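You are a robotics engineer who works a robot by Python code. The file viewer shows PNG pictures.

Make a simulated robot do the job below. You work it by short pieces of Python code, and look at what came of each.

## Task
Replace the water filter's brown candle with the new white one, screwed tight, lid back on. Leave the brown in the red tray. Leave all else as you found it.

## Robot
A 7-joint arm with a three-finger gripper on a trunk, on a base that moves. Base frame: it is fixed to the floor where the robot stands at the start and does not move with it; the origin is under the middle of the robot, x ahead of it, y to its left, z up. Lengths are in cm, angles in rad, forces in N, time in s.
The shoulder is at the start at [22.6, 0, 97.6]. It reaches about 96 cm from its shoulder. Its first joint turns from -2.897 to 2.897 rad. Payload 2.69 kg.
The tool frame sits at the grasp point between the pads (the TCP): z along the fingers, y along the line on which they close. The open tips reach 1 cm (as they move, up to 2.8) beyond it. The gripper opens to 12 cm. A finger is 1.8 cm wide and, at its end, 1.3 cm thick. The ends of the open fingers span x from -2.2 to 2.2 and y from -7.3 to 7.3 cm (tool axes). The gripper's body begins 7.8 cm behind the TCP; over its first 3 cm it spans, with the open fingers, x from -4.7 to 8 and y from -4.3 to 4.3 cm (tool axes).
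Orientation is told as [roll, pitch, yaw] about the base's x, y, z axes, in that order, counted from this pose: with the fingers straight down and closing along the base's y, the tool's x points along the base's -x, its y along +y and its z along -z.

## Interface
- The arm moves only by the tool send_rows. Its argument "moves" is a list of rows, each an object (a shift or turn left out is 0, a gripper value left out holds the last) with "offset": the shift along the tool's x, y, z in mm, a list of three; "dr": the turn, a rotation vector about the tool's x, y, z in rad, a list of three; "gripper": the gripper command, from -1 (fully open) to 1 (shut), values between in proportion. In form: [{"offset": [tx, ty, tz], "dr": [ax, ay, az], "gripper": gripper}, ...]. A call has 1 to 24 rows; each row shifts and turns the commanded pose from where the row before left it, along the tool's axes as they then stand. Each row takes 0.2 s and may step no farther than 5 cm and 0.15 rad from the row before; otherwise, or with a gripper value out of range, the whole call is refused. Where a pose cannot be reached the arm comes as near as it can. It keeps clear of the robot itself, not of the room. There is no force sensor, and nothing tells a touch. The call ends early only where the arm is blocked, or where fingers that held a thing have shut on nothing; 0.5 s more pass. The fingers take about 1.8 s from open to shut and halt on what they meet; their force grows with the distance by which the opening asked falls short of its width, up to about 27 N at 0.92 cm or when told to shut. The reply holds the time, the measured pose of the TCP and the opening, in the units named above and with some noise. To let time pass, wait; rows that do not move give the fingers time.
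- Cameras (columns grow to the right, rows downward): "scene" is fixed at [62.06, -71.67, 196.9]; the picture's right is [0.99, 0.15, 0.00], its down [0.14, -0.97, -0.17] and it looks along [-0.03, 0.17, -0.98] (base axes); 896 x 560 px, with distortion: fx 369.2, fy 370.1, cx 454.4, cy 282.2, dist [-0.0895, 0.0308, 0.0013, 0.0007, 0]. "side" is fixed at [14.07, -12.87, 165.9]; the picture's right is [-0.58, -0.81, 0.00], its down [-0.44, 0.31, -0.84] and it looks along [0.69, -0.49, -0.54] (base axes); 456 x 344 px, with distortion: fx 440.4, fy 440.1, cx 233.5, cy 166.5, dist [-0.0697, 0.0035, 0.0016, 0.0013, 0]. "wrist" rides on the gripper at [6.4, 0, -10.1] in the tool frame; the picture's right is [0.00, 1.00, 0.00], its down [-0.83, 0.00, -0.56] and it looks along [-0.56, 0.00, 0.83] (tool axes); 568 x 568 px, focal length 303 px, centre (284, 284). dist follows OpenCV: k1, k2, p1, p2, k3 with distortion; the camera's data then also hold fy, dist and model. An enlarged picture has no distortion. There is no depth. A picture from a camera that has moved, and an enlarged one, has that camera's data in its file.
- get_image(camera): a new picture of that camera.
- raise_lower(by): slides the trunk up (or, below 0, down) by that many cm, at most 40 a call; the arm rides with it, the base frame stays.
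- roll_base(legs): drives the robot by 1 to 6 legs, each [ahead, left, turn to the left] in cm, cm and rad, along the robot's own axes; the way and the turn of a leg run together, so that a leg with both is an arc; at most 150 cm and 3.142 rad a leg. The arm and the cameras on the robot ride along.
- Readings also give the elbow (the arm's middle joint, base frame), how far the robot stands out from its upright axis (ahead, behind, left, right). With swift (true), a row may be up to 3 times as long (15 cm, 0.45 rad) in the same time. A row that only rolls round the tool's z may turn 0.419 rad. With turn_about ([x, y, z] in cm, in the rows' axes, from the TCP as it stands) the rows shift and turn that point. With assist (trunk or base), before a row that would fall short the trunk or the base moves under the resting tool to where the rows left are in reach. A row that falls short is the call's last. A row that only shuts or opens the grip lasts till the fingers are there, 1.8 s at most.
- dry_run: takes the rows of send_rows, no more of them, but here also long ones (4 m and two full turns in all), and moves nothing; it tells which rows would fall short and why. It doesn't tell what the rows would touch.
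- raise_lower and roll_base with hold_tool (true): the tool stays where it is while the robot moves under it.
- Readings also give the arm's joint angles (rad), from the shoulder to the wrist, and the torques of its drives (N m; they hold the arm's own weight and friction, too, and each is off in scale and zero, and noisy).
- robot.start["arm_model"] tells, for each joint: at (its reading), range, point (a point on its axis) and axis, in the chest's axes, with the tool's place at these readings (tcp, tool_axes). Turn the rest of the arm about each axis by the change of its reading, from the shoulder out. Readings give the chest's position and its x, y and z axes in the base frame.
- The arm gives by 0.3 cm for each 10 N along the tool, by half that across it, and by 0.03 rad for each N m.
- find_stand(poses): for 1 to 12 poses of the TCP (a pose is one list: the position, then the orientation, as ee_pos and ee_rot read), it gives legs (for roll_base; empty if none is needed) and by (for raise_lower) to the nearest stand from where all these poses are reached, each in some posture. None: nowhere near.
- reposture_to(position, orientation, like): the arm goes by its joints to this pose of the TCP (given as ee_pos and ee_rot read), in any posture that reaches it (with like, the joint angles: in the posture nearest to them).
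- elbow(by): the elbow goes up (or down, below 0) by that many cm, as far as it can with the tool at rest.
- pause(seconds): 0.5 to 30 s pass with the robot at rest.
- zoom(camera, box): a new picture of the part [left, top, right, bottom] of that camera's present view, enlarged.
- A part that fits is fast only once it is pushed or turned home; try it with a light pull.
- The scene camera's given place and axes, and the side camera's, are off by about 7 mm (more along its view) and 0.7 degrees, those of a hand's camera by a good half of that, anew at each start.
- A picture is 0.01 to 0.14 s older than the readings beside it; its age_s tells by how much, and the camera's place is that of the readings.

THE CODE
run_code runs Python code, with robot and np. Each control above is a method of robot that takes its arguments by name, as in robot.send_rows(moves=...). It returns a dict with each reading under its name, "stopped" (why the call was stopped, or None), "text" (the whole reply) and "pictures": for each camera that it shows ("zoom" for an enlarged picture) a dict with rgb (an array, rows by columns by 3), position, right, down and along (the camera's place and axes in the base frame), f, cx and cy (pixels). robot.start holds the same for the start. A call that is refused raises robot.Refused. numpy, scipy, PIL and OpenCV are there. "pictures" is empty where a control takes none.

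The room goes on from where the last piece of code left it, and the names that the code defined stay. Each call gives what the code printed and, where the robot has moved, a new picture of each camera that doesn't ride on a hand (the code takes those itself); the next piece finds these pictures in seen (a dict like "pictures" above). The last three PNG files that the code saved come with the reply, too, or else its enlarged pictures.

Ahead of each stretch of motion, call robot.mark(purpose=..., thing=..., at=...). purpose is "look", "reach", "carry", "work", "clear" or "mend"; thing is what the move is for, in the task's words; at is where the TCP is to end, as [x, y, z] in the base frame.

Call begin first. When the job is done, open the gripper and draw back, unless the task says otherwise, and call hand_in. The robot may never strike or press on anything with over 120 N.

Request:
begin()

```text
The code runs in /workdir/runs/start0.
t: 0.0
ee_pos: [27.54, -31.86, 113.36]
ee_rot: [0.0, -0.001, 0.0]
width: 11.99
joint angles: [0.243, 2.15, 0.852, 1.78, 0.77, 2.011, 0.705]
joint torques: [-1.15, 9.95, -6.58, -4.83, 0.13, 0.04, -0.04]
elbow: [49.71, -9.44, 119.36]
trunk travel left (down, up): [-55.3, 6.0]
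robot x, y, heading: [-0.06, -0.26, -0.004]
stands out: [57.5, 30.6, 30.6, 40.0]
chest position: [12.7, 0.01, 97.6]
chest axes: [[1.0, 0.0, 0.0], [0.0, 1.0, 0.0], [0.0, 0.0, 1.0]]
at 0 s; pictures: scene, side
```

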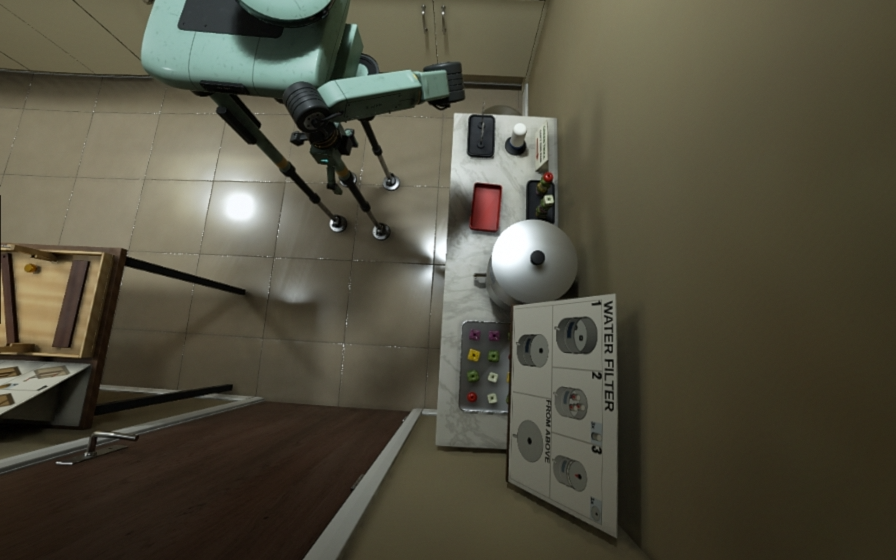

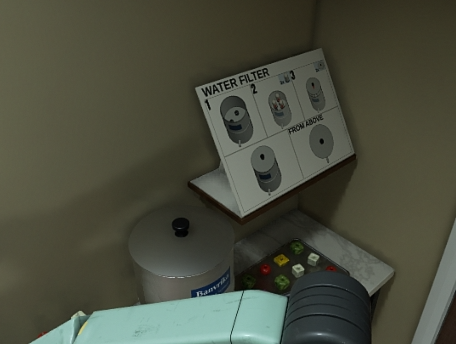

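```python
from PIL import Image
import cv2
print(robot.start.keys())
print(robot.start['arm_model'])
def sv(p,name):
    Image.fromarray(p['rgb']).save(name)
def zm(cam,box,name):
    r=robot.zoom(camera=cam,box=box); p=r['pictures']['zoom']; sv(p,name); return p
z1=zm('scene',[490,280,640,545],'z1.png')
z2=zm('side',[185,40,365,220],'z2.png')
z3=zm('scene',[440,100,590,250],'z3.png')
print({k:v for k,v in z1.items() if k!='rgb'}, z1['rgb'].shape)
print({k:v for k,v in robot.start['pictures']['scene'].items() if k!='rgb'})
```

```text
dict_keys(['stopped', 'text', 't', 'ee_pos', 'ee_rot', 'width', 'joint angles', 'joint torques', 'elbow', 'trunk travel left (down, up)', 'robot x, y, heading', 'stands out', 'chest position', 'chest axes', 'pictures', 'arm_model'])
{'at': [0.24295, 2.15042, 0.85137, 1.78058, 0.76882, 2.00992, 0.70581], 'range': [[-2.86234, 2.86234], [-1.15192, 2.16421], [-2.56563, 2.56563], [0.03491, 2.56563], [-2.86234, 2.86234], [-2.00713, 2.00713], [-3.00197, 3.00197]], 'point': [[10.0, 0.0, 10.0], [10.0, 0.0, 0.0], [18.77, -2.17, 5.92], [37.36, -9.52, 21.66], [31.84, -17.45, 28.86], [14.97, -31.82, 39.27], [14.97, -31.82, 32.27]], 'axis': [[0.0, 0.0, -1.0], [-0.2406, -0.9706, 0.0], [0.8121, -0.2013, 0.5478], [0.2413, -0.7388, -0.6293], [-0.6888, -0.5872, 0.4252], [0.6488, -0.761, 0.0001], [0.0, -0.0001, -1.0]], 'slides': [False, False, False, False, False, False, False], 'tcp': [14.97, -31.82, 15.73], 'tool_axes': [[-1.0, 0.0, 0.0], [0.0, 1.0, -0.0001], [0.0, -0.0001, -1.0]]}
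{'position': array([ 62.06, -71.67, 196.9 ]), 'right': array([0.9893, 0.1461, 0.    ]), 'down': array([ 0.1439, -0.9742, -0.1738]), 'along': array([-0.0254,  0.1719, -0.9848]), 'f': 747.7, 'cx': 214.0, 'cy': 4.6, 'age_s': 0.066} (563, 896, 3)
{'position': array([ 62.06, -71.67, 196.9 ]), 'right': array([0.9893, 0.1461, 0.    ]), 'down': array([ 0.1439, -0.9742, -0.1738]), 'along': array([-0.0254,  0.1719, -0.9848]), 'f': 369.2, 'cx': 454.4, 'cy': 282.2, 'fy': 370.1, 'dist': array([-0.0895,  0.0308,  0.0013,  0.0007,  0.    ]), 'model': 'radial', 'age_s': 0.066}
at 0 s; pictures: z1.png, z2.png, z3.png
```

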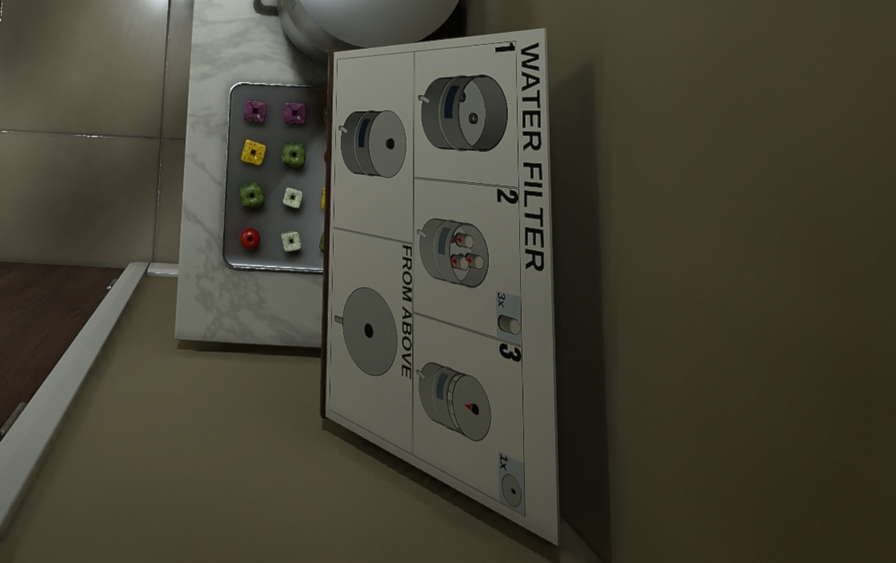

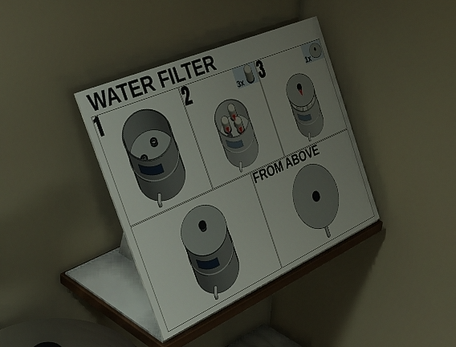

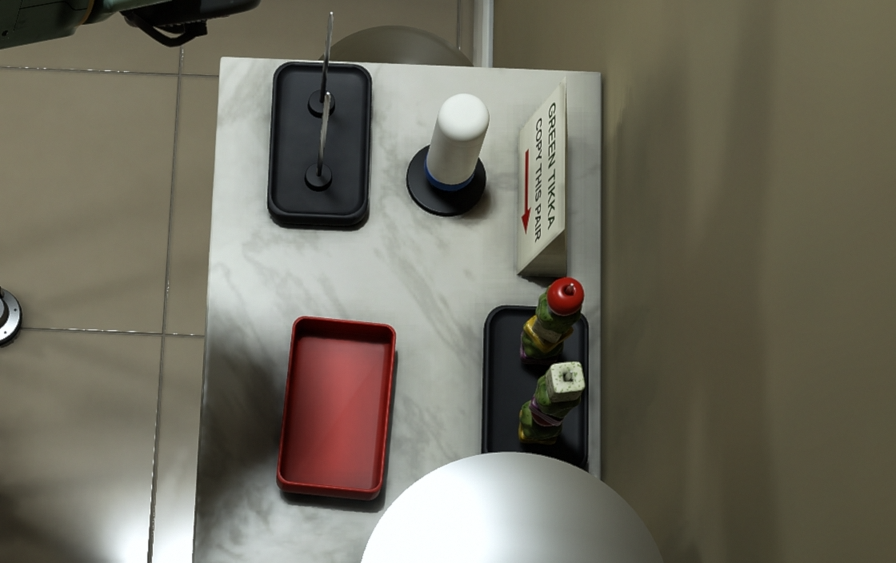

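```python
z=zm('scene',[545,305,615,425],'z1.png'); Image.fromarray(np.rot90(z['rgb'])).save('z1.png')
z2=zm('scene',[465,205,595,325],'z2.png')
w=robot.get_image(camera='wrist'); wp=w['pictures']['wrist']; sv(wp,'w.png')
print({k:v for k,v in wp.items() if k!='rgb'})
```

```text
{'position': array([ 21.14, -31.85, 123.43]), 'right': array([-5.3e-03,  1.0e+00,  4.0e-04]), 'down': array([0.8304, 0.0042, 0.5572]), 'along': array([ 0.5572,  0.0033, -0.8304]), 'f': 302.6, 'cx': 284.0, 'cy': 284.0, 'age_s': 0.042}
at 0 s; pictures: z1.png, z2.png, w.png
```

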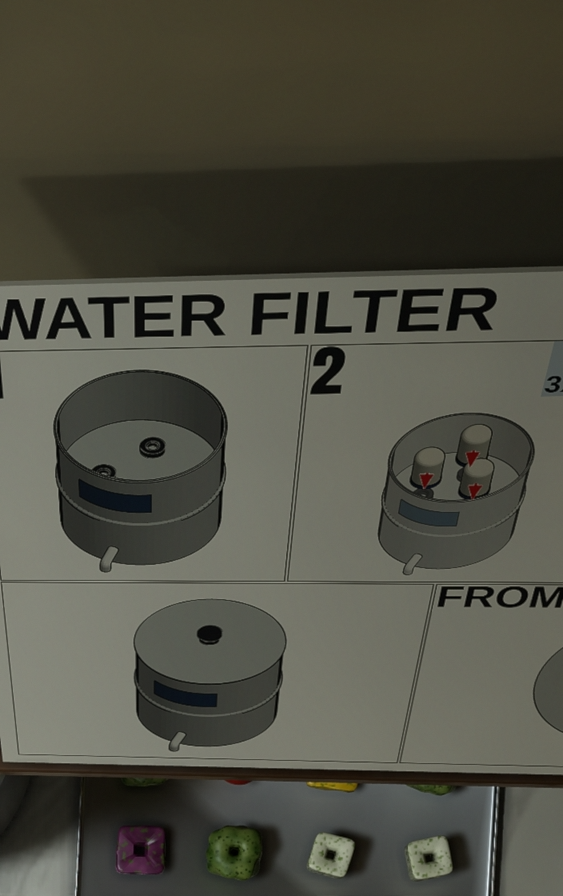

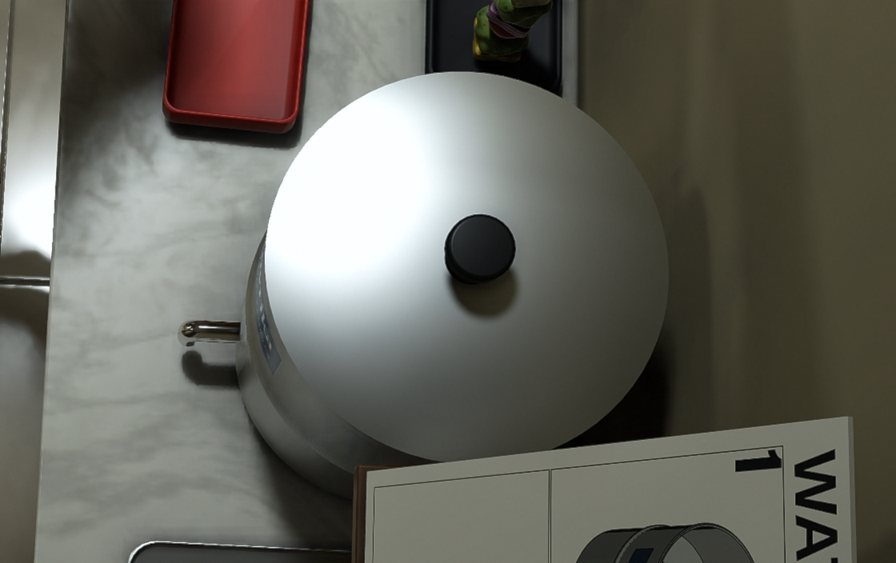

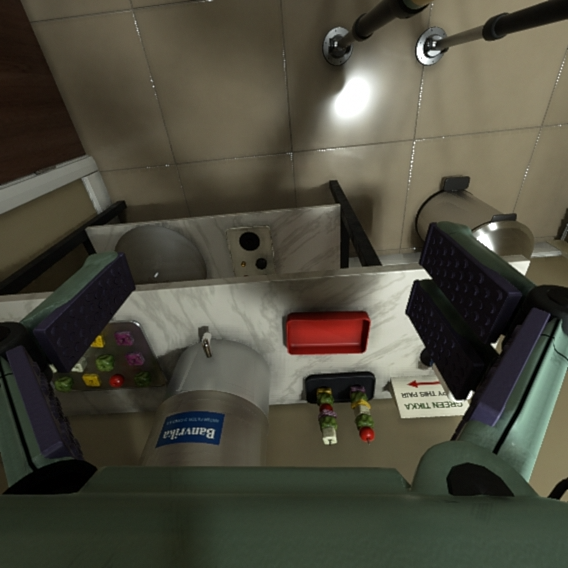

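```python
def ray(p,u,v):
    f=p['f']; fy=p.get('fy',f)
    if 'dist' in p and p['dist'] is not None:
        K=np.array([[f,0,p['cx']],[0,fy,p['cy']],[0,0,1.]])
        x,y=cv2.undistortPoints(np.array([[[u,v]]],float),K,np.array(p['dist'],float))[0,0]
    else:
        x=(u-p['cx'])/f; y=(v-p['cy'])/fy
    d=np.array(p['along'])+x*np.array(p['right'])+y*np.array(p['down'])
    return np.array(p['position'],float), d/np.linalg.norm(d)
def atz(p,u,v,z):
    o,d=ray(p,u,v); return o+d*(z-o[2])/d[2]
def proj(p,P):
    P=np.atleast_2d(np.array(P,float))-np.array(p['position'])
    M=np.linalg.inv(np.array([p['right'],p['down'],p['along']],float).T)
    c=P@M.T
    f=p['f']; fy=p.get('fy',f)
    K=np.array([[f,0,p['cx']],[0,fy,p['cy']],[0,0,1.]])
    d=np.array(p['dist'],float) if 'dist' in p else np.zeros(5)
    return cv2.projectPoints(c,np.zeros(3),np.zeros(3),K,d)[0][:,0]
def tri(obs):
    A=np.zeros((3,3));b=np.zeros(3);R=[]
    for p,u,v in obs:
        o,d=ray(p,u,v);M=np.eye(3)-np.outer(d,d);A+=M;b+=M@o;R.append((o,M))
    X=np.linalg.solve(A,b)
    return X,[round(float(np.linalg.norm(M@(X-o))),2) for o,M in R]
np.set_printoptions(precision=2,suppress=True)
S0=robot.start['pictures']['scene']; D0=robot.start['pictures']['side']; W0=wp
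zlid=z2
for uv in [(338,224),(381,231),(391,183)]: print(atz(S0,*uv,0))
za=zm('scene',[130,0,490,260],'z1.png')
zs=zm('side',[115,190,255,320],'z2.png')
zw=zm('wrist',[130,250,480,480],'z3.png')
print(zs['rgb'].shape, zw['rgb'].shape)
```

```text
[-12.83 -13.97   0.  ]
[ 12.19 -14.62   0.  ]
[12.5  14.51 -0.  ]
(347, 456, 3) (568, 568, 3)
at 0 s; pictures: z1.png, z2.png, z3.png
```

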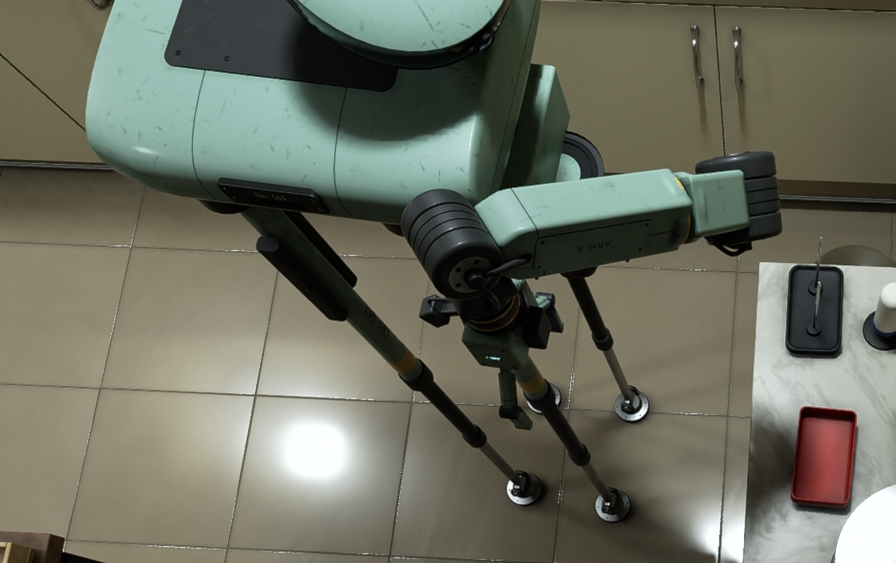

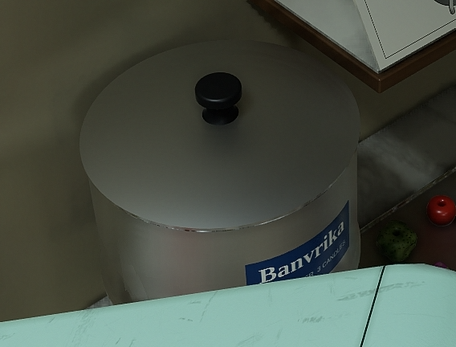

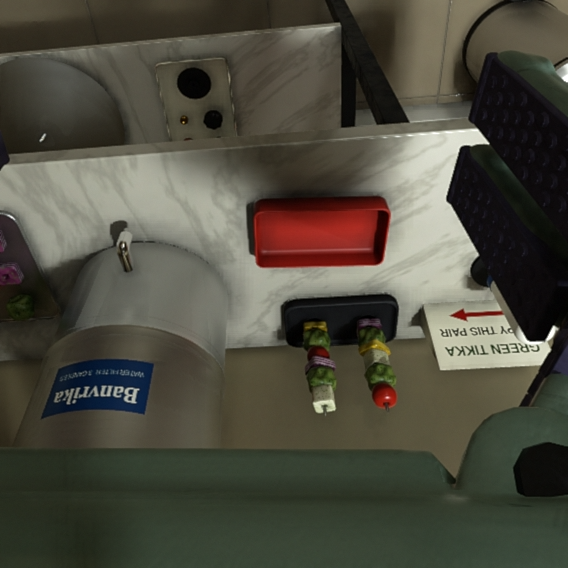

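```python
print('knob top',tri([(zlid,482,247),(zs,218,86)]))
# tray corners (rim)
print('tray',tri([(z3,296,318),(zw,388,198)]))
print(tri([(z3,395,325),(zw,385,264)]))
print(tri([(z3,380,497),(zw,257,267)]))
print(tri([(z3,278,488),(zw,255,201)]))
print('skewer tops',tri([(z3,567,293),(zw,384,400)]),tri([(z3,567,379),(zw,325,407)]))
print('tap',tri([(zlid,188,331),(zw,122,247)]))
print('counter corner',tri([(z3,221,58),(W0,531,259)]))
```

```text
knob top (array([ 79.96, -46.15, 105.24]), [0.03, 0.03])
tray (array([ 60.84, -13.9 ,  74.62]), [0.09, 0.09])
(array([ 70.4 , -13.68,  76.66]), [0.37, 0.37])
(array([ 71.22, -30.92,  76.5 ]), [0.36, 0.36])
(array([ 61.53, -31.03,  74.37]), [0.08, 0.08])
skewer tops (array([ 84.13, -14.03,  87.81]), [0.21, 0.21]) (array([ 84.89, -21.96,  88.26]), [0.39, 0.39])
tap (array([ 65.39, -47.74,  78.82]), [0.1, 0.1])
counter corner (array([49.12, 14.81, 72.79]), [0.53, 0.53])
at 0 s; pictures: none, as the robot has not moved
```

```python
from scipy.optimize import least_squares
def fitc(P):
    P=np.array(P)[:,:2]
    A=np.c_[2*P,np.ones(len(P))];s=np.linalg.lstsq(A,(P**2).sum(1),rcond=None)[0]
    r=np.sqrt(s[2]+s[0]**2+s[1]**2)
    return s[:2],r,np.std(np.linalg.norm(P-s[:2],axis=1))
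rimS=[(265,260),(300,150),(380,90),(470,71),(570,104),(640,170),(669,265),(640,370),(570,440),(400,454),(320,396),(275,320)]
rimD=[(80,140),(95,188),(140,219),(210,231),(290,215),(345,175),(360,130),(345,90),(290,52),(220,40),(140,59),(97,95)]
for z in [99,100,101,102,103]:
    print(z,fitc([atz(zlid,*q,z) for q in rimS]),fitc([atz(zs,*q,z) for q in rimD]))
def topmap(p,z,x0,x1,y0,y1,s=8,grid=10):
    xs=np.arange(x0,x1,1/s); ys=np.arange(y1,y0,-1/s)
    X,Y=np.meshgrid(xs,ys); P=np.c_[X.ravel(),Y.ravel(),np.full(X.size,z)]
    uv=proj(p,P).reshape(X.shape+(2,)).astype(np.float32)
    im=cv2.remap(p['rgb'],uv[...,0],uv[...,1],cv2.INTER_CUBIC)
    for x in np.arange(np.ceil(x0/grid)*grid,x1,grid):
        c=int((x-x0)*s); cv2.line(im,(c,0),(c,im.shape[0]),(0,255,255),1); cv2.putText(im,str(int(x)),(c+2,12),0,0.4,(255,255,0))
    for y in np.arange(np.ceil(y0/grid)*grid,y1,grid):
        r=int((y1-y)*s); cv2.line(im,(0,r),(im.shape[1],r),(0,255,255),1); cv2.putText(im,str(int(y)),(2,r-2),0,0.4,(255,255,0))
    return im
Image.fromarray(topmap(S0,72.5,30,120,-115,35,7)).save('m.png')
zc=zm('scene',[495,115,545,165],'z1.png')
zk=zm('side',[160,205,205,245],'z2.png')
```

```text
99 (array([ 80.42, -45.54]), np.float64(11.833549639011528), np.float64(0.09111894623056387)) (array([ 81.94, -47.05]), np.float64(11.998464819951396), np.float64(0.22474878431371917))
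100 (array([ 80.23, -45.81]), np.float64(11.71267579183076), np.float64(0.09018821133546275)) (array([ 80.93, -46.54]), np.float64(11.819115570026986), np.float64(0.2213893107066414))
101 (array([ 80.05, -46.08]), np.float64(11.59180194464962), np.float64(0.08925747644035856)) (array([ 79.91, -46.03]), np.float64(11.63976632010202), np.float64(0.21802983709955853))
102 (array([ 79.86, -46.34]), np.float64(11.470928097468905), np.float64(0.08832674154525474)) (array([ 78.9 , -45.52]), np.float64(11.460417070177776), np.float64(0.21467036349247726))
103 (array([ 79.67, -46.61]), np.float64(11.350054250287812), np.float64(0.08739600665015244)) (array([ 77.88, -45.01]), np.float64(11.281067820252801), np.float64(0.2113108898853987))
at 0 s; pictures: m.png, z1.png, z2.png
```

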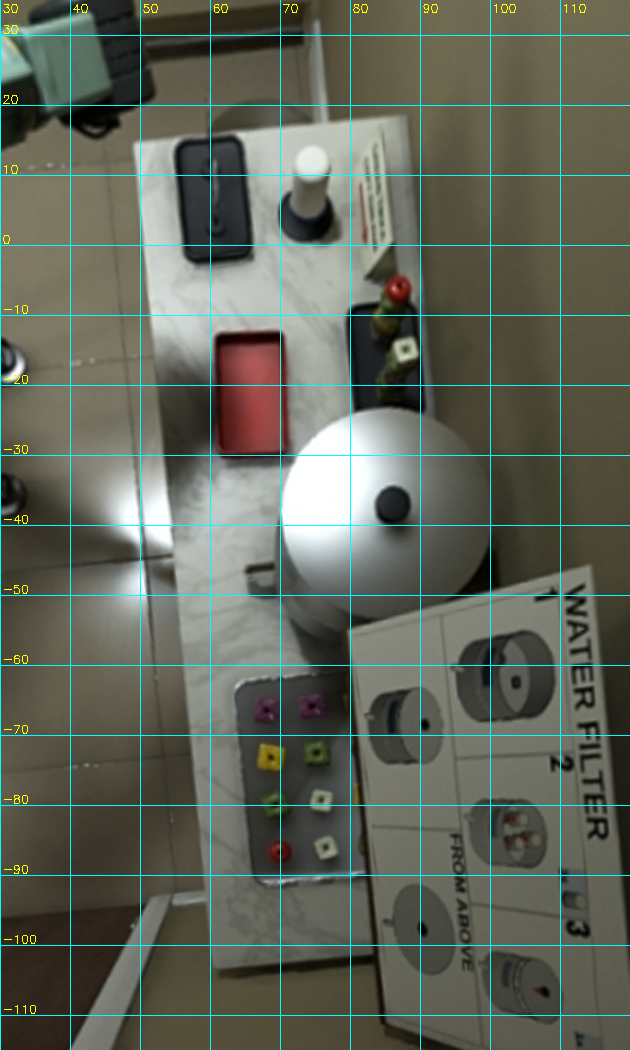

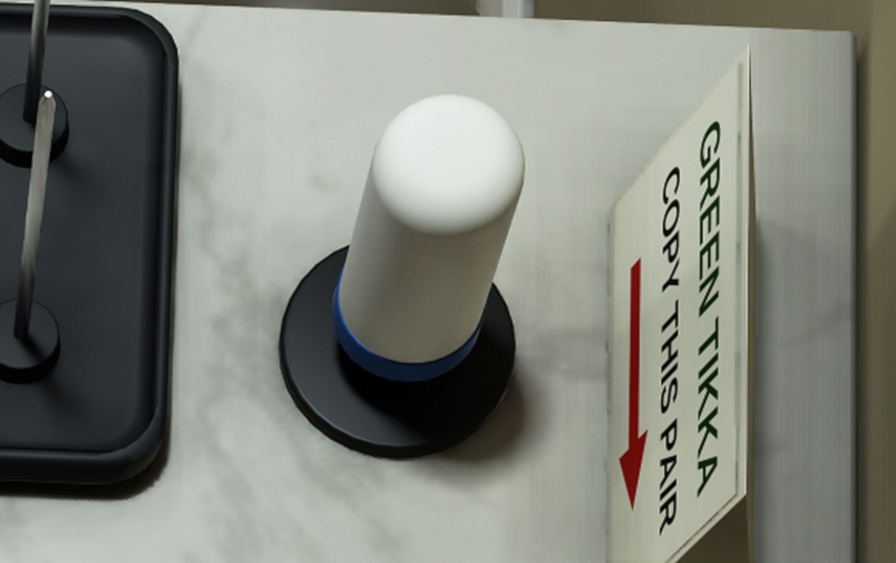

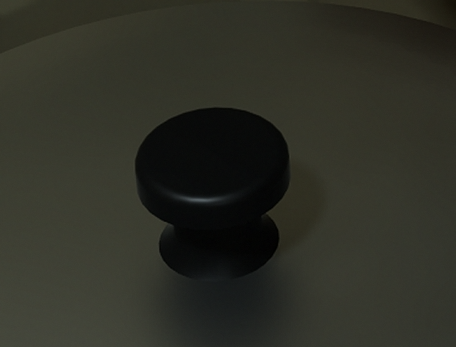

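```python
a=zm('scene',[0,220,260,450],'z1.png')
b=zm('scene',[330,0,570,150],'z2.png')
c=zm('scene',[425,220,545,340],'z3.png')
```

```text
at 0 s; pictures: z1.png, z2.png, z3.png
```

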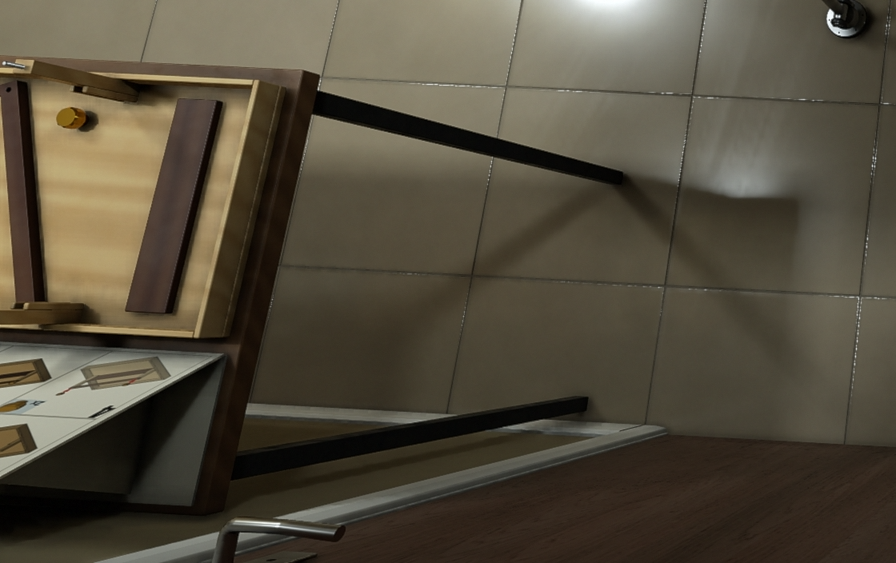

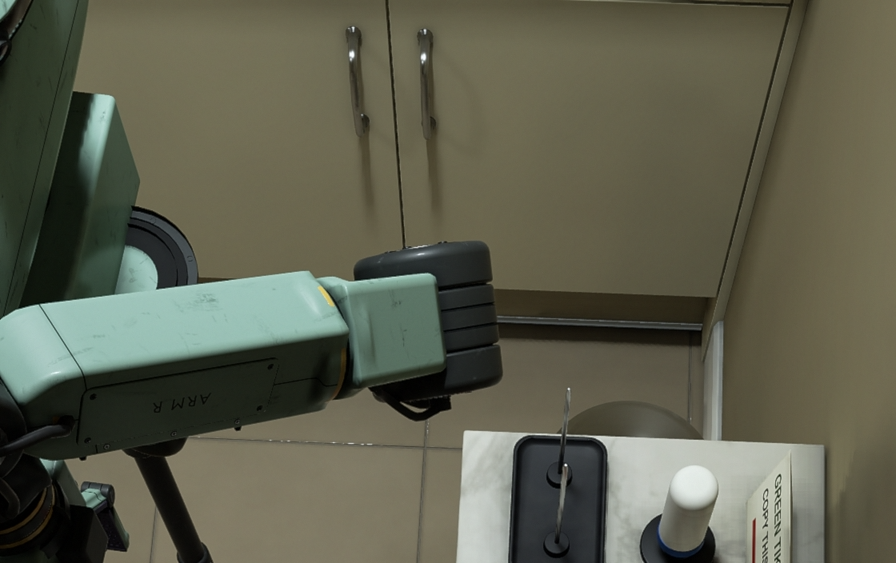

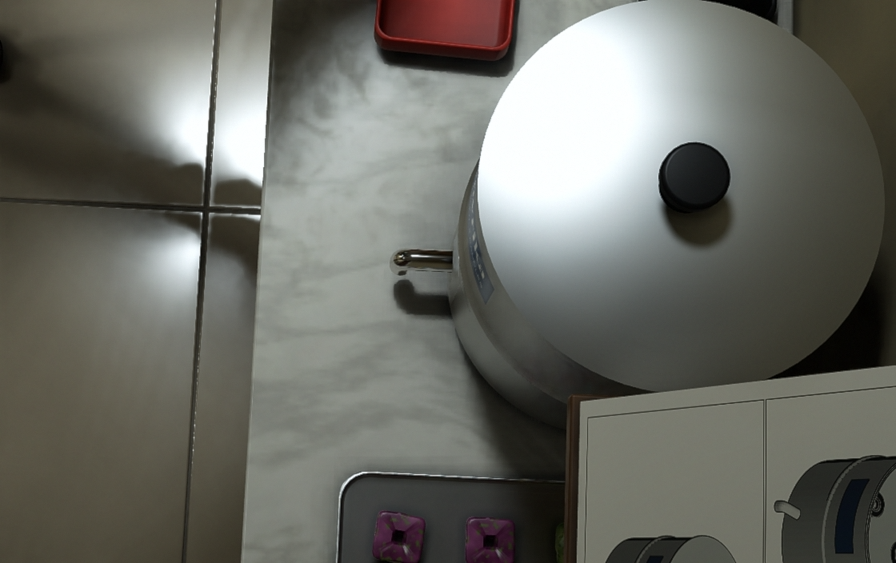

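```python
a=zm('scene',[548,450,608,525],'z1.png'); Image.fromarray(np.rot90(a['rgb'])).save('z1.png')
b=zm('scene',[552,382,606,446],'z2.png'); Image.fromarray(np.rot90(b['rgb'])).save('z2.png')
zw2=zm('wrist',[120,255,310,400],'z3.png')
print(atz(S0,490,87,0),atz(S0,490,78,10))
```

```text
[60.81 86.18  0.  ] [60.11 84.33 10.  ]
at 0 s; pictures: z1.png, z2.png, z3.png
```

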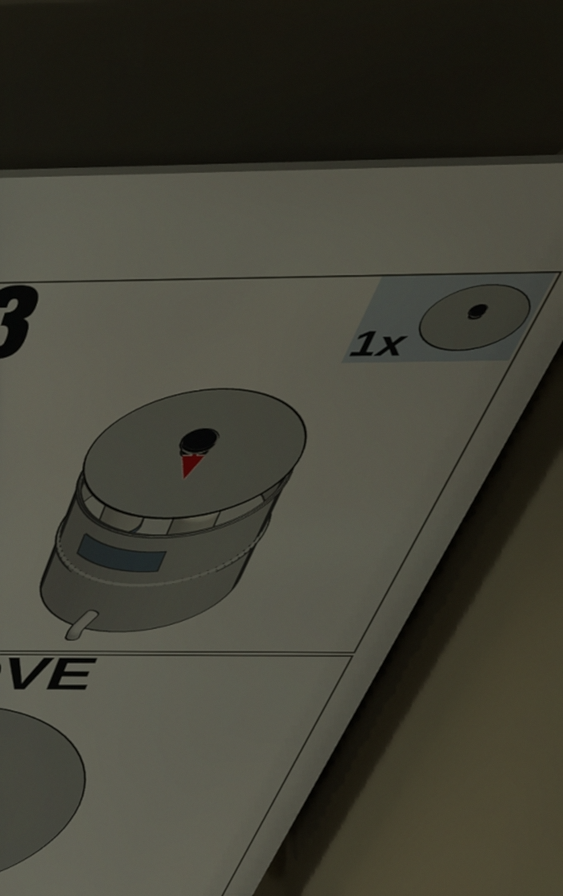

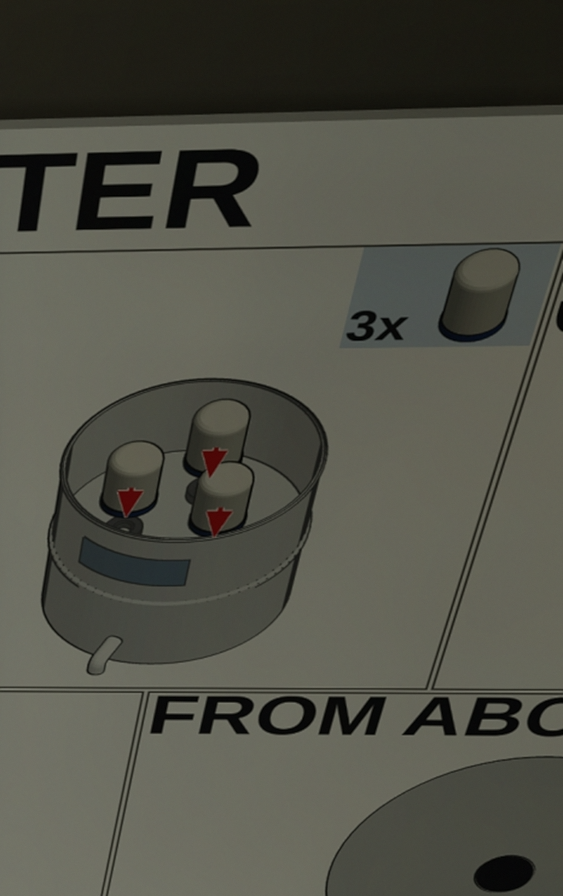

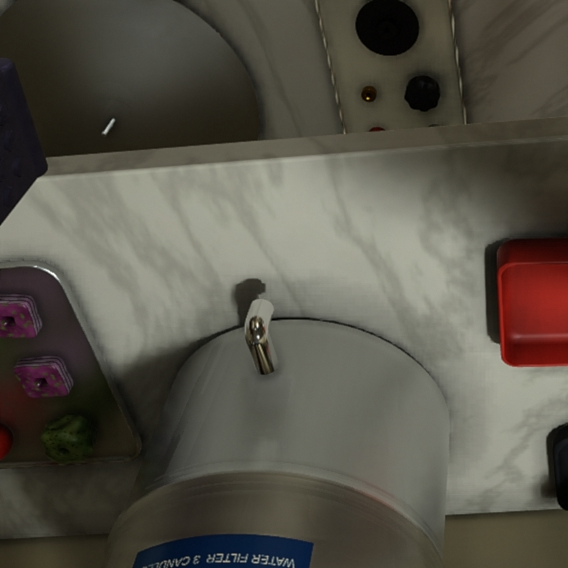

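```python
zfront=c
for z in [70,71,72,73,74]:
    A=[atz(zw2,48,177,z),atz(zw2,567,138,z)]
    B=[atz(zfront,273,0,z),atz(zfront,243,562,z)]
    f=lambda L,y:L[0][0]+(y-L[0][1])*(L[1][0]-L[0][0])/(L[1][1]-L[0][1])
    base_w=[atz(zw2,*q,z) for q in [(175,385),(210,338),(300,318),(380,338),(440,395)]]
    base_s=[atz(zfront,*q,z) for q in [(449,290),(457,330),(480,370),(520,407),(560,427)]]
    print(z,'edge x at y=-46',round(f(A,-46),2),round(f(B,-46),2),'at -30',round(f(A,-30),2),round(f(B,-30),2),
      'base r',np.linalg.norm(np.array(base_w)[:,:2]-[80,-46.1],axis=1),np.linalg.norm(np.array(base_s)[:,:2]-[80,-46.1],axis=1))
print('tap top',tri([(zfront,401,259),(zw2,257,328)]),'tap root',tri([(zfront,452,260),(zw2,265,370)]))
print('veg',tri([(zfront,400,537),(zw2,8,320)]),tri([(zfront,490,541),(zw2,40,383)]))
print('veg tray corner',tri([(zfront,346,480),(zw2,48,270)]))
# shelf corners
print('shelf corner',tri([(zfront,569,396),(zs,380,80)]))
print('board top corner',tri([(zlid,850,417),(D0,195,88)]))
```

```text
70 edge x at y=-46 57.48 54.97 at -30 55.97 53.38 base r [12.51  9.71  6.99  7.23 10.46] [10.62 10.55 10.42 10.47 10.7 ]
71 edge x at y=-46 56.83 55.0 at -30 55.31 53.42 base r [11.97  9.88  7.93  8.04 10.36] [10.71 10.68 10.58 10.63 10.83]
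72 edge x at y=-46 56.17 55.04 at -30 54.66 53.45 base r [11.53 10.17  8.89  8.9  10.39] [10.8  10.82 10.74 10.78 10.96]
73 edge x at y=-46 55.52 55.07 at -30 54.0 53.49 base r [11.22 10.56  9.86  9.79 10.54] [10.9  10.95 10.9  10.94 11.1 ]
74 edge x at y=-46 54.86 55.11 at -30 53.35 53.52 base r [11.03 11.06 10.83 10.7  10.81] [11.   11.09 11.06 11.1  11.23]
tap top (array([ 65.45, -47.62,  78.73]), [0.12, 0.12]) tap root (array([ 68.92, -47.36,  79.36]), [0.06, 0.06])
veg (array([ 68.09, -66.68,  75.45]), [0.03, 0.03]) (array([ 74.35, -65.99,  75.75]), [0.04, 0.04])
veg tray corner (array([ 63.91, -63.13,  74.6 ]), [0.12, 0.12])
shelf corner (array([ 74.85, -58.87, 103.15]), [0.04, 0.04])
board top corner (array([ 90.45, -57.64, 129.67]), [0.08, 0.08])
at 0 s; pictures: none, as the robot has not moved
```

```python
def circ(c,r,n=90):
    t=np.linspace(0,2*np.pi,n); return np.c_[c[0]+r*np.cos(t),c[1]+r*np.sin(t),np.full(n,c[2])]
def over(p,curves,name,gain=1.0,sc=1):
    im=np.clip((p['rgb']/255.)**(1/gain)*255,0,255).astype(np.uint8)
    if sc!=1: im=cv2.resize(im,None,fx=sc,fy=sc,interpolation=cv2.INTER_CUBIC)
    cols=[(0,255,0),(255,0,255),(0,255,255),(255,255,0),(255,80,80)]
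    for i,C in enumerate(curves):
        uv=(proj(p,C)+0.5)*sc-0.5
        for q in uv:
            if abs(q).max()<5000: cv2.circle(im,(int(round(q[0])),int(round(q[1]))),1 if len(uv)>3 else 3,cols[i%5],-1)
    Image.fromarray(im).save(name)
def zon(p,u,v,xy):
    o,d=ray(p,u,v); t=np.dot(np.array(xy)-o[:2],d[:2])/np.dot(d[:2],d[:2]); return o+t*d
print('stand',fitc([atz(zc,*q,74.5) for q in [(281,340),(300,280),(345,247),(494,284),(515,345),(480,420),(400,448),(320,420)]]))
print('top',zon(zc,448,165,[73.5,3.2]),'collar',zon(zc,407,309,[73.5,3.2]))
print('dia',np.linalg.norm(atz(zc,372,160,85)-atz(zc,524,170,85)))
print('tap outlet',zon(zw2,263,306,[65.2,-47.6]))
print('knob dia',np.linalg.norm(atz(zk,135,170,105)-atz(zk,289,155,105)),'base',zon(zk,219,240,[80,-46.1]),'top',zon(zk,212,155,[80,-46.1]))
for q in [(296,318),(395,325),(380,497),(278,488)]: print(atz(z3,*q,76))
over(zc,[],'z1.png',2.2)
e=zm('side',[120,225,200,290],'z2.png'); over(e,[],'z2.png',1.8,2)
over(zk,[],'z3.png',2.5,2)
```

```text
stand (array([73.65,  3.3 ]), np.float64(3.9305187318718304), np.float64(0.02826274231298944))
top [73.52  3.2  84.76] collar [73.61  3.18 76.67]
dia 4.73558497037517
tap outlet [ 65.25 -47.47  76.87]
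knob dia 3.808121423870655 base [ 79.95 -46.2  102.36] top [ 79.95 -46.2  105.13]
[ 60.86 -14.45  76.  ]
[ 70.41 -13.77  76.  ]
[ 71.15 -31.11  76.  ]
[ 61.52 -31.64  76.  ]
at 0 s; pictures: z1.png, z2.png, z3.png
```

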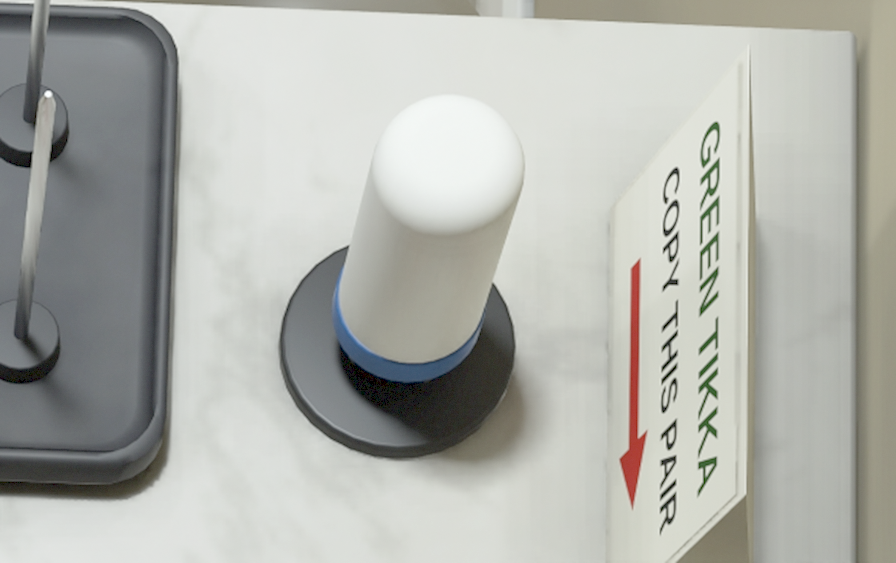

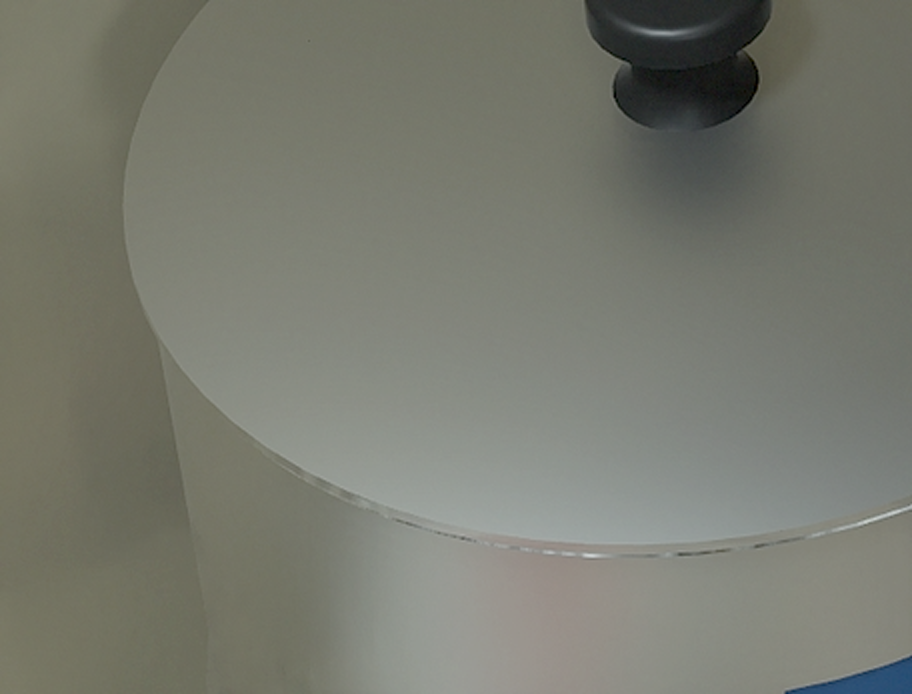

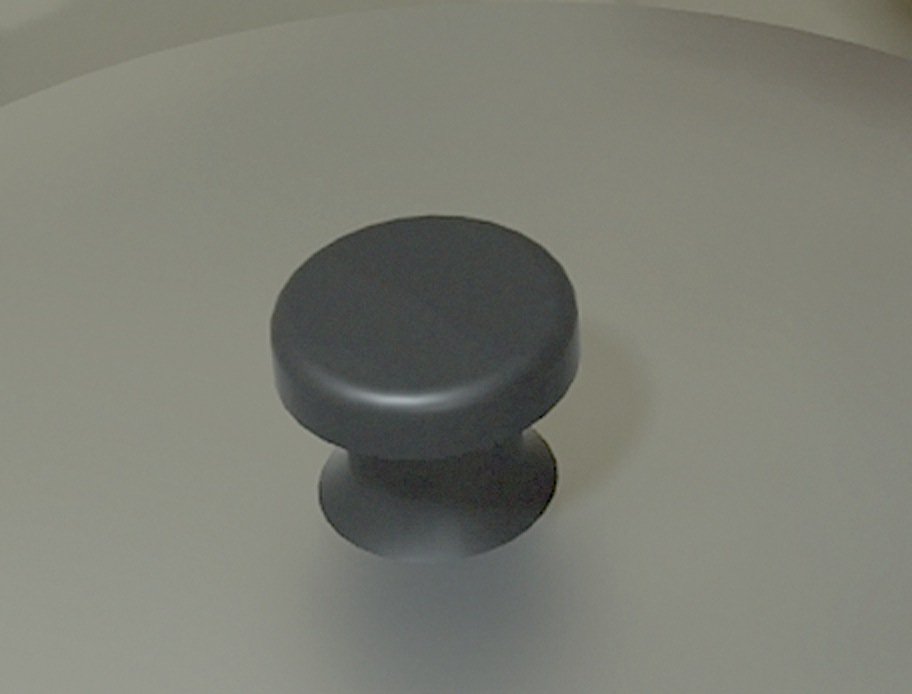

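```python
from scipy.spatial.transform import Rotation as Ro, Slerp
AM=robot.start['arm_model']
q0=np.array(AM['at']); PT=np.array(AM['point']); AX=np.array(AM['axis']); AX/=np.linalg.norm(AX,axis=1)[:,None]; RNG=np.array(AM['range'])
R0=np.diag([-1.,1,-1])
def Rof(rpy): return Ro.from_euler('xyz',rpy).as_matrix()@R0
def rpyof(R): return Ro.from_matrix(R@R0).as_euler('xyz')
def fk(q,cp=np.zeros(3),cR=np.eye(3)):
    R=np.eye(3);t=np.zeros(3);pts=[]
    for i in range(7):
        pts.append(R@PT[i]+t)
        Ri=Ro.from_rotvec(AX[i]*(q[i]-q0[i])).as_matrix()
        t=R@(PT[i]-Ri@PT[i])+t; R=R@Ri
    p=R@np.array(AM['tcp'])+t
    return cR@p+cp, cR@R@np.array(AM['tool_axes']).T, np.array(pts)@cR.T+cp
def chest(x,y,h,dz=0):
    cR=Ro.from_euler('z',h).as_matrix(); return np.array([x,y,97.6+dz])+cR@np.array([12.7,0,0]),cR
def ik(p,R,qs,cp,cR,w=0.05):
    def f(q):
        a,b,_=fk(q,cp,cR); return np.r_[a-p,30*Ro.from_matrix(R.T@b).as_rotvec(),w*(q-qs)]
    s=least_squares(f,np.clip(qs,RNG[:,0]+1e-3,RNG[:,1]-1e-3),bounds=(RNG[:,0],RNG[:,1]))
    return s.x,np.linalg.norm(s.fun[:6])
g=zm('scene',[275,105,375,200],'z1.png'); over(g,[],'z1.png',1.8)
print(proj(g,[[27.54,-31.86,113.4],[27.54,-31.86,121.2],[21.14,-31.85,123.43],[27.54,-31.86,130],[27.54,-31.86,136.9]]))
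print(robot.find_stand(poses=[[80,-46,112,0,0,0],[86,-50,116,0,0,0],[57.4,-42.5,79,0,0,0],[73.6,3.2,84,0,0,0],[73.6,3.2,105,0,0,0],[66,-22,85,0,0,0]])['text'])
print(np.linalg.norm(PT[3]-PT[1]),np.linalg.norm(PT[5]-PT[3]))
for a in [0.04,0.5,1.0,2.0,2.56]:
    q=q0.copy();q[3]=a;P=fk(q)[2];print(a,np.linalg.norm(P[5]-P[1]))
```

```text
[[543.6  356.46]
 [483.36 260.55]
 [303.92 207.61]
 [400.31 128.31]
 [320.13   0.62]]
legs: None
by: None
36.1711984871942 36.17615513014063
0.04 72.12915880889963
0.5 71.50974250909917
1.0 66.570906842037
2.0 44.84048539702656
2.56 27.40393131562598
at 0 s; pictures: scene, side, z1.png
```

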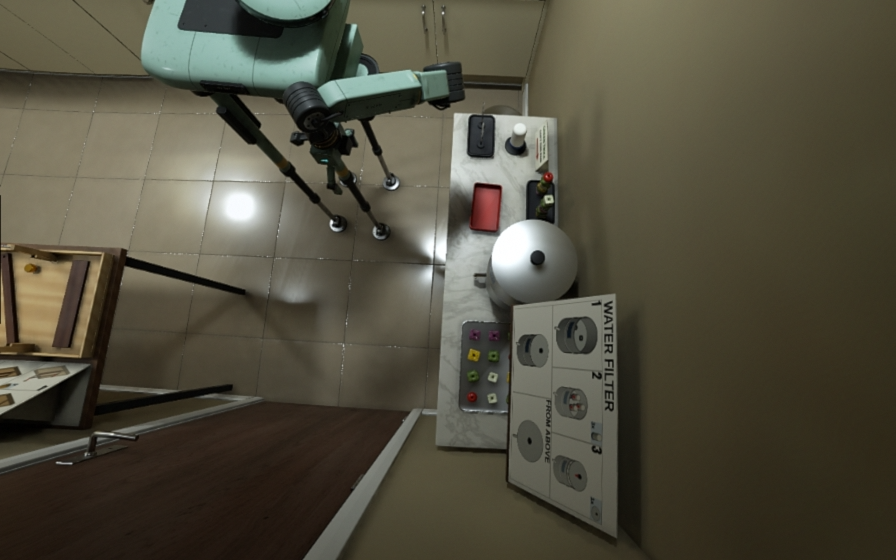

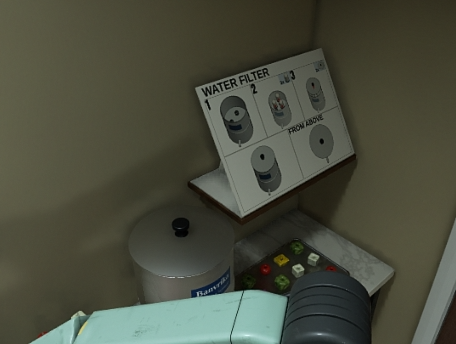

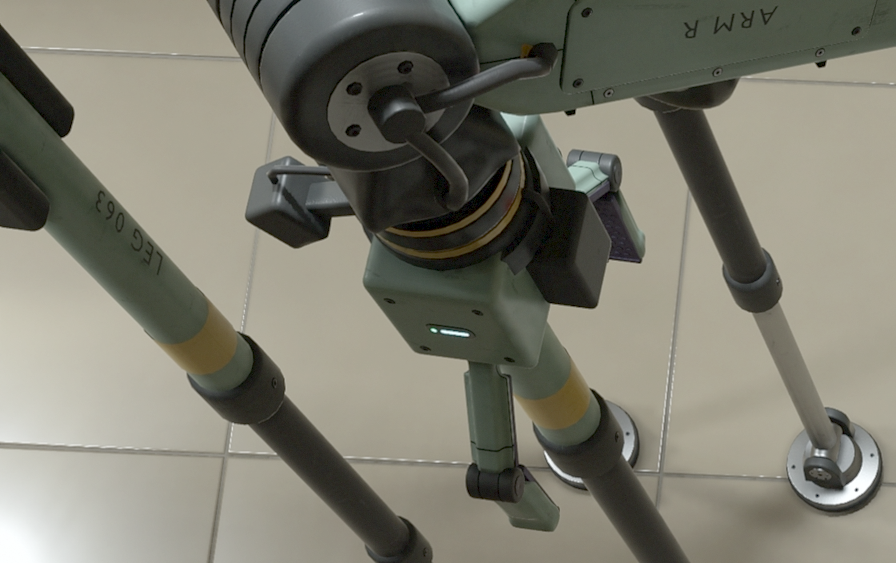

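```python
for P in [[80,-46,106],[80,-46,112],[86,-50,114],[57.4,-42.5,79],[73.6,3.2,84],[73.6,3.2,100],[66,-22,85]]:
    print(P,robot.find_stand(poses=[P+[0,0,0]])['text'].replace('\n',' '))
print(robot.find_stand(poses=[[80,-46,112,0,0,0],[57.4,-42.5,79,0,0,0],[73.6,3.2,84,0,0,0]])['text'])
poses=[[80,-46,105.4],[80,-46,112],[85.5,-46,114],[80,-51.5,114],[57.4,-42.5,108],[57.4,-42.5,79],[73.6,3.2,84],[73.6,3.2,100],[66,-22,85]]
for st in [(12,-20,0,6),(12,-15,-0.3,6),(10,-25,0,6),(15,-10,-0.5,6),(12,-20,0,3)]:
    cp,cR=chest(*st);print(st,cp+cR@[10,0,0])
    qs=np.array([0.2,2.1,0.3,1.0,0.3,1.5,0.3])
    for P in poses:
        q,e=ik(np.array(P),Rof([0,0,0]),qs,cp,cR); print('  ',P,q,round(e,2),fk(q,cp,cR)[2][3])
```

```text
[80, -46, 106] legs: [[15.0, -22.5, 0.0]] by: 0.0
[80, -46, 112] legs: [[15.0, -37.5, 0.0]] by: 0.0
[86, -50, 114] legs: None by: None
[57.4, -42.5, 79] legs: [] by: 0.0
[73.6, 3.2, 84] legs: [] by: 0.0
[73.6, 3.2, 100] legs: [] by: 0.0
[66, -22, 85] legs: [] by: 0.0
legs: [[15.0, -22.5, 0.0]]
by: 0.0
(12, -20, 0, 6) [ 34.7 -20.  103.6]
   [80, -46, 105.4] [-0.26  1.88  1.24  1.47  1.27  1.92  1.83] 0.0 [ 68.3  -14.4  115.78]
   [80, -46, 112] [-0.21  1.98  1.2   1.32  1.23  2.01  1.88] 0.0 [ 67.12 -16.39 119.24]
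   [85.5, -46, 114] [-0.11  2.06  1.34  1.01  1.24  2.01  2.11] 0.0 [ 66.25 -20.04 121.29]
   [80, -51.5, 114] [-0.03  2.06  1.29  1.12  1.22  2.01  1.91] 0.0 [ 66.21 -22.31 121.22]
   [57.4, -42.5, 108] [-0.3   1.82  0.88  2.08  0.97  2.01  1.13] 0.0 [ 68.37 -12.54 114.5 ]
   [57.4, -42.5, 79] [-0.41  1.82  1.7   2.42  1.5   1.3   1.15] 0.0 [ 68.22  -9.3  111.99]
   [73.6, 3.2, 84] [-1.53  1.71  1.56  1.98  1.44  1.53  2.7 ] 0.0 [ 39.59  15.47 108.71]
   [73.6, 3.2, 100] [ 0.4   1.77 -1.2   1.83 -1.27  1.87 -1.63] 0.0 [ 68.2  -30.69 112.08]
   [66, -22, 85] [-1.17  1.71  1.45  2.43  1.39  1.55  1.87] 0.0 [ 51.98  11.34 108.84]
(12, -15, -0.3, 6) [ 33.69 -21.71 103.6 ]
   [80, -46, 105.4] [-0.59  1.86  1.21  1.47  1.3   1.94  1.86] 0.0 [ 67.36 -15.09 115.02]
   [80, -46, 112] [-0.55  1.98  1.2   1.32  1.23  2.01  1.92] 0.0 [ 65.95 -16.92 119.24]
   [85.5, -46, 114] [-0.44  2.06  1.34  1.    1.24  2.01  2.15] 0.0 [ 65.22 -20.83 121.3 ]
   [80, -51.5, 114] [-0.37  2.05  1.29  1.12  1.22  2.01  1.94] 0.0 [ 65.26 -22.78 121.21]
   [57.4, -42.5, 108] [-0.66  1.81  0.87  2.09  0.96  2.01  1.18] 0.0 [ 66.79 -12.02 114.48]
   [57.4, -42.5, 79] [-0.77  1.84  1.71  2.43  1.5   1.28  1.21] 0.0 [ 66.28  -8.93 112.69]
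   [73.6, 3.2, 84] [ 0.1   1.73 -1.58  1.92 -1.42  1.51 -1.64] 0.0 [ 67.76 -32.46 109.26]
   [73.6, 3.2, 100] [ 0.07  1.82 -1.25  1.77 -1.26  1.82 -1.66] 0.0 [ 67.24 -30.96 113.45]
   [66, -22, 85] [-1.5   1.69  1.45  2.4   1.41  1.56  1.94] 0.0 [ 49.81  10.34 108.2 ]
(10, -25, 0, 6) [ 32.7 -25.  103.6]
   [80, -46, 105.4] [-0.37  1.87  1.22  1.49  1.28  1.93  1.91] 0.0 [ 65.66 -15.73 115.27]
   [80, -46, 112] [-0.33  1.98  1.19  1.34  1.22  2.01  1.97] 0.0 [ 64.5  -17.68 119.22]
   [85.5, -46, 114] [-0.21  2.06  1.33  1.03  1.24  2.01  2.19] 0.0 [ 64.09 -21.79 121.28]
   [80, -51.5, 114] [-0.16  2.05  1.27  1.17  1.21  2.01  1.98] 0.0 [ 64.27 -23.33 121.18]
   [57.4, -42.5, 108] [-0.48  1.81  0.85  2.13  0.93  2.01  1.26] 0.0 [ 64.44 -11.43 114.41]
   [57.4, -42.5, 79] [-0.6   1.83  1.7   2.47  1.51  1.29  1.29] 0.0 [ 63.51  -8.25 112.45]
   [73.6, 3.2, 84] [ 0.31  1.72 -1.59  1.82 -1.43  1.52 -1.64] 0.0 [ 67.68 -32.46 109.01]
   [73.6, 3.2, 100] [ 0.27  1.82 -1.28  1.67 -1.29  1.83 -1.66] 0.0 [ 67.01 -30.9  113.41]
   [66, -22, 85] [-1.28  1.7   1.46  2.36  1.41  1.55  2.06] 0.0 [ 46.12   8.22 108.53]
(15, -10, -0.5, 6) [ 34.92 -20.88 103.6 ]
   [80, -46, 105.4] [-0.77  1.84  1.19  1.5   1.31  1.96  1.81] 0.0 [ 68.88 -14.78 114.44]
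   [80, -46, 112] [-0.74  1.98  1.19  1.35  1.22  2.01  1.87] 0.0 [ 67.23 -16.35 119.21]
   [85.5, -46, 114] [-0.64  2.06  1.32  1.05  1.24  2.01  2.1 ] 0.0 [ 66.47 -19.89 121.27]
   [80, -51.5, 114] [-0.57  2.05  1.28  1.15  1.21  2.01  1.9 ] 0.0 [ 66.5  -22.19 121.19]
   [57.4, -42.5, 108] [-0.82  1.81  0.86  2.1   0.95  2.01  1.13] 0.0 [ 68.41 -12.57 114.46]
   [57.4, -42.5, 79] [-0.93  1.85  1.71  2.44  1.49  1.26  1.16] 0.0 [ 67.92  -9.55 113.12]
   [73.6, 3.2, 84] [-0.07  1.73 -1.58  1.97 -1.42  1.5  -1.61] 0.0 [ 68.65 -32.59 109.43]
   [73.6, 3.2, 100] [-0.1   1.82 -1.24  1.82 -1.23  1.81 -1.63] 0.0 [ 68.08 -31.18 113.72]
   [66, -22, 85] [-1.69  1.67  1.44  2.44  1.41  1.58  1.89] 0.0 [ 51.39  11.08 107.56]
(12, -20, 0, 3) [ 34.7 -20.  100.6]
   [80, -46, 105.4] [-0.24  1.92  1.2   1.41  1.26  1.97  1.84] 0.0 [ 67.97 -15.33 114.01]
   [80, -46, 112] [-0.2   2.08  1.25  1.23  1.16  2.01  1.93] 0.0 [ 65.69 -17.17 119.03]
   [85.5, -46, 114] [-0.06  2.16  1.46  0.89  1.14  2.01  2.18] 0.0 [ 64.53 -21.6  120.99]
   [80, -51.5, 114] [-0.    2.15  1.39  1.01  1.13  2.01  1.98] 0.0 [ 64.4  -23.38 120.96]
   [57.4, -42.5, 108] [-0.31  1.9   0.86  2.01  0.91  2.01  1.17] 0.0 [ 67.24 -12.22 114.36]
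   [57.4, -42.5, 79] [-0.43  1.82  1.6   2.42  1.43  1.37  1.17] 0.0 [ 67.89  -8.55 109.31]
   [73.6, 3.2, 84] [-1.53  1.68  1.46  1.97  1.43  1.63  2.69] 0.0 [ 39.71  15.57 104.85]
   [73.6, 3.2, 100] [ 0.38  1.79 -1.14  1.78 -1.25  1.93 -1.63] 0.0 [ 68.27 -29.84 109.8 ]
   [66, -22, 85] [-1.14  1.61  1.32  2.41  1.36  1.7   1.85] 0.0 [ 52.81  11.22 102.98]
at 0 s; pictures: scene, side
```

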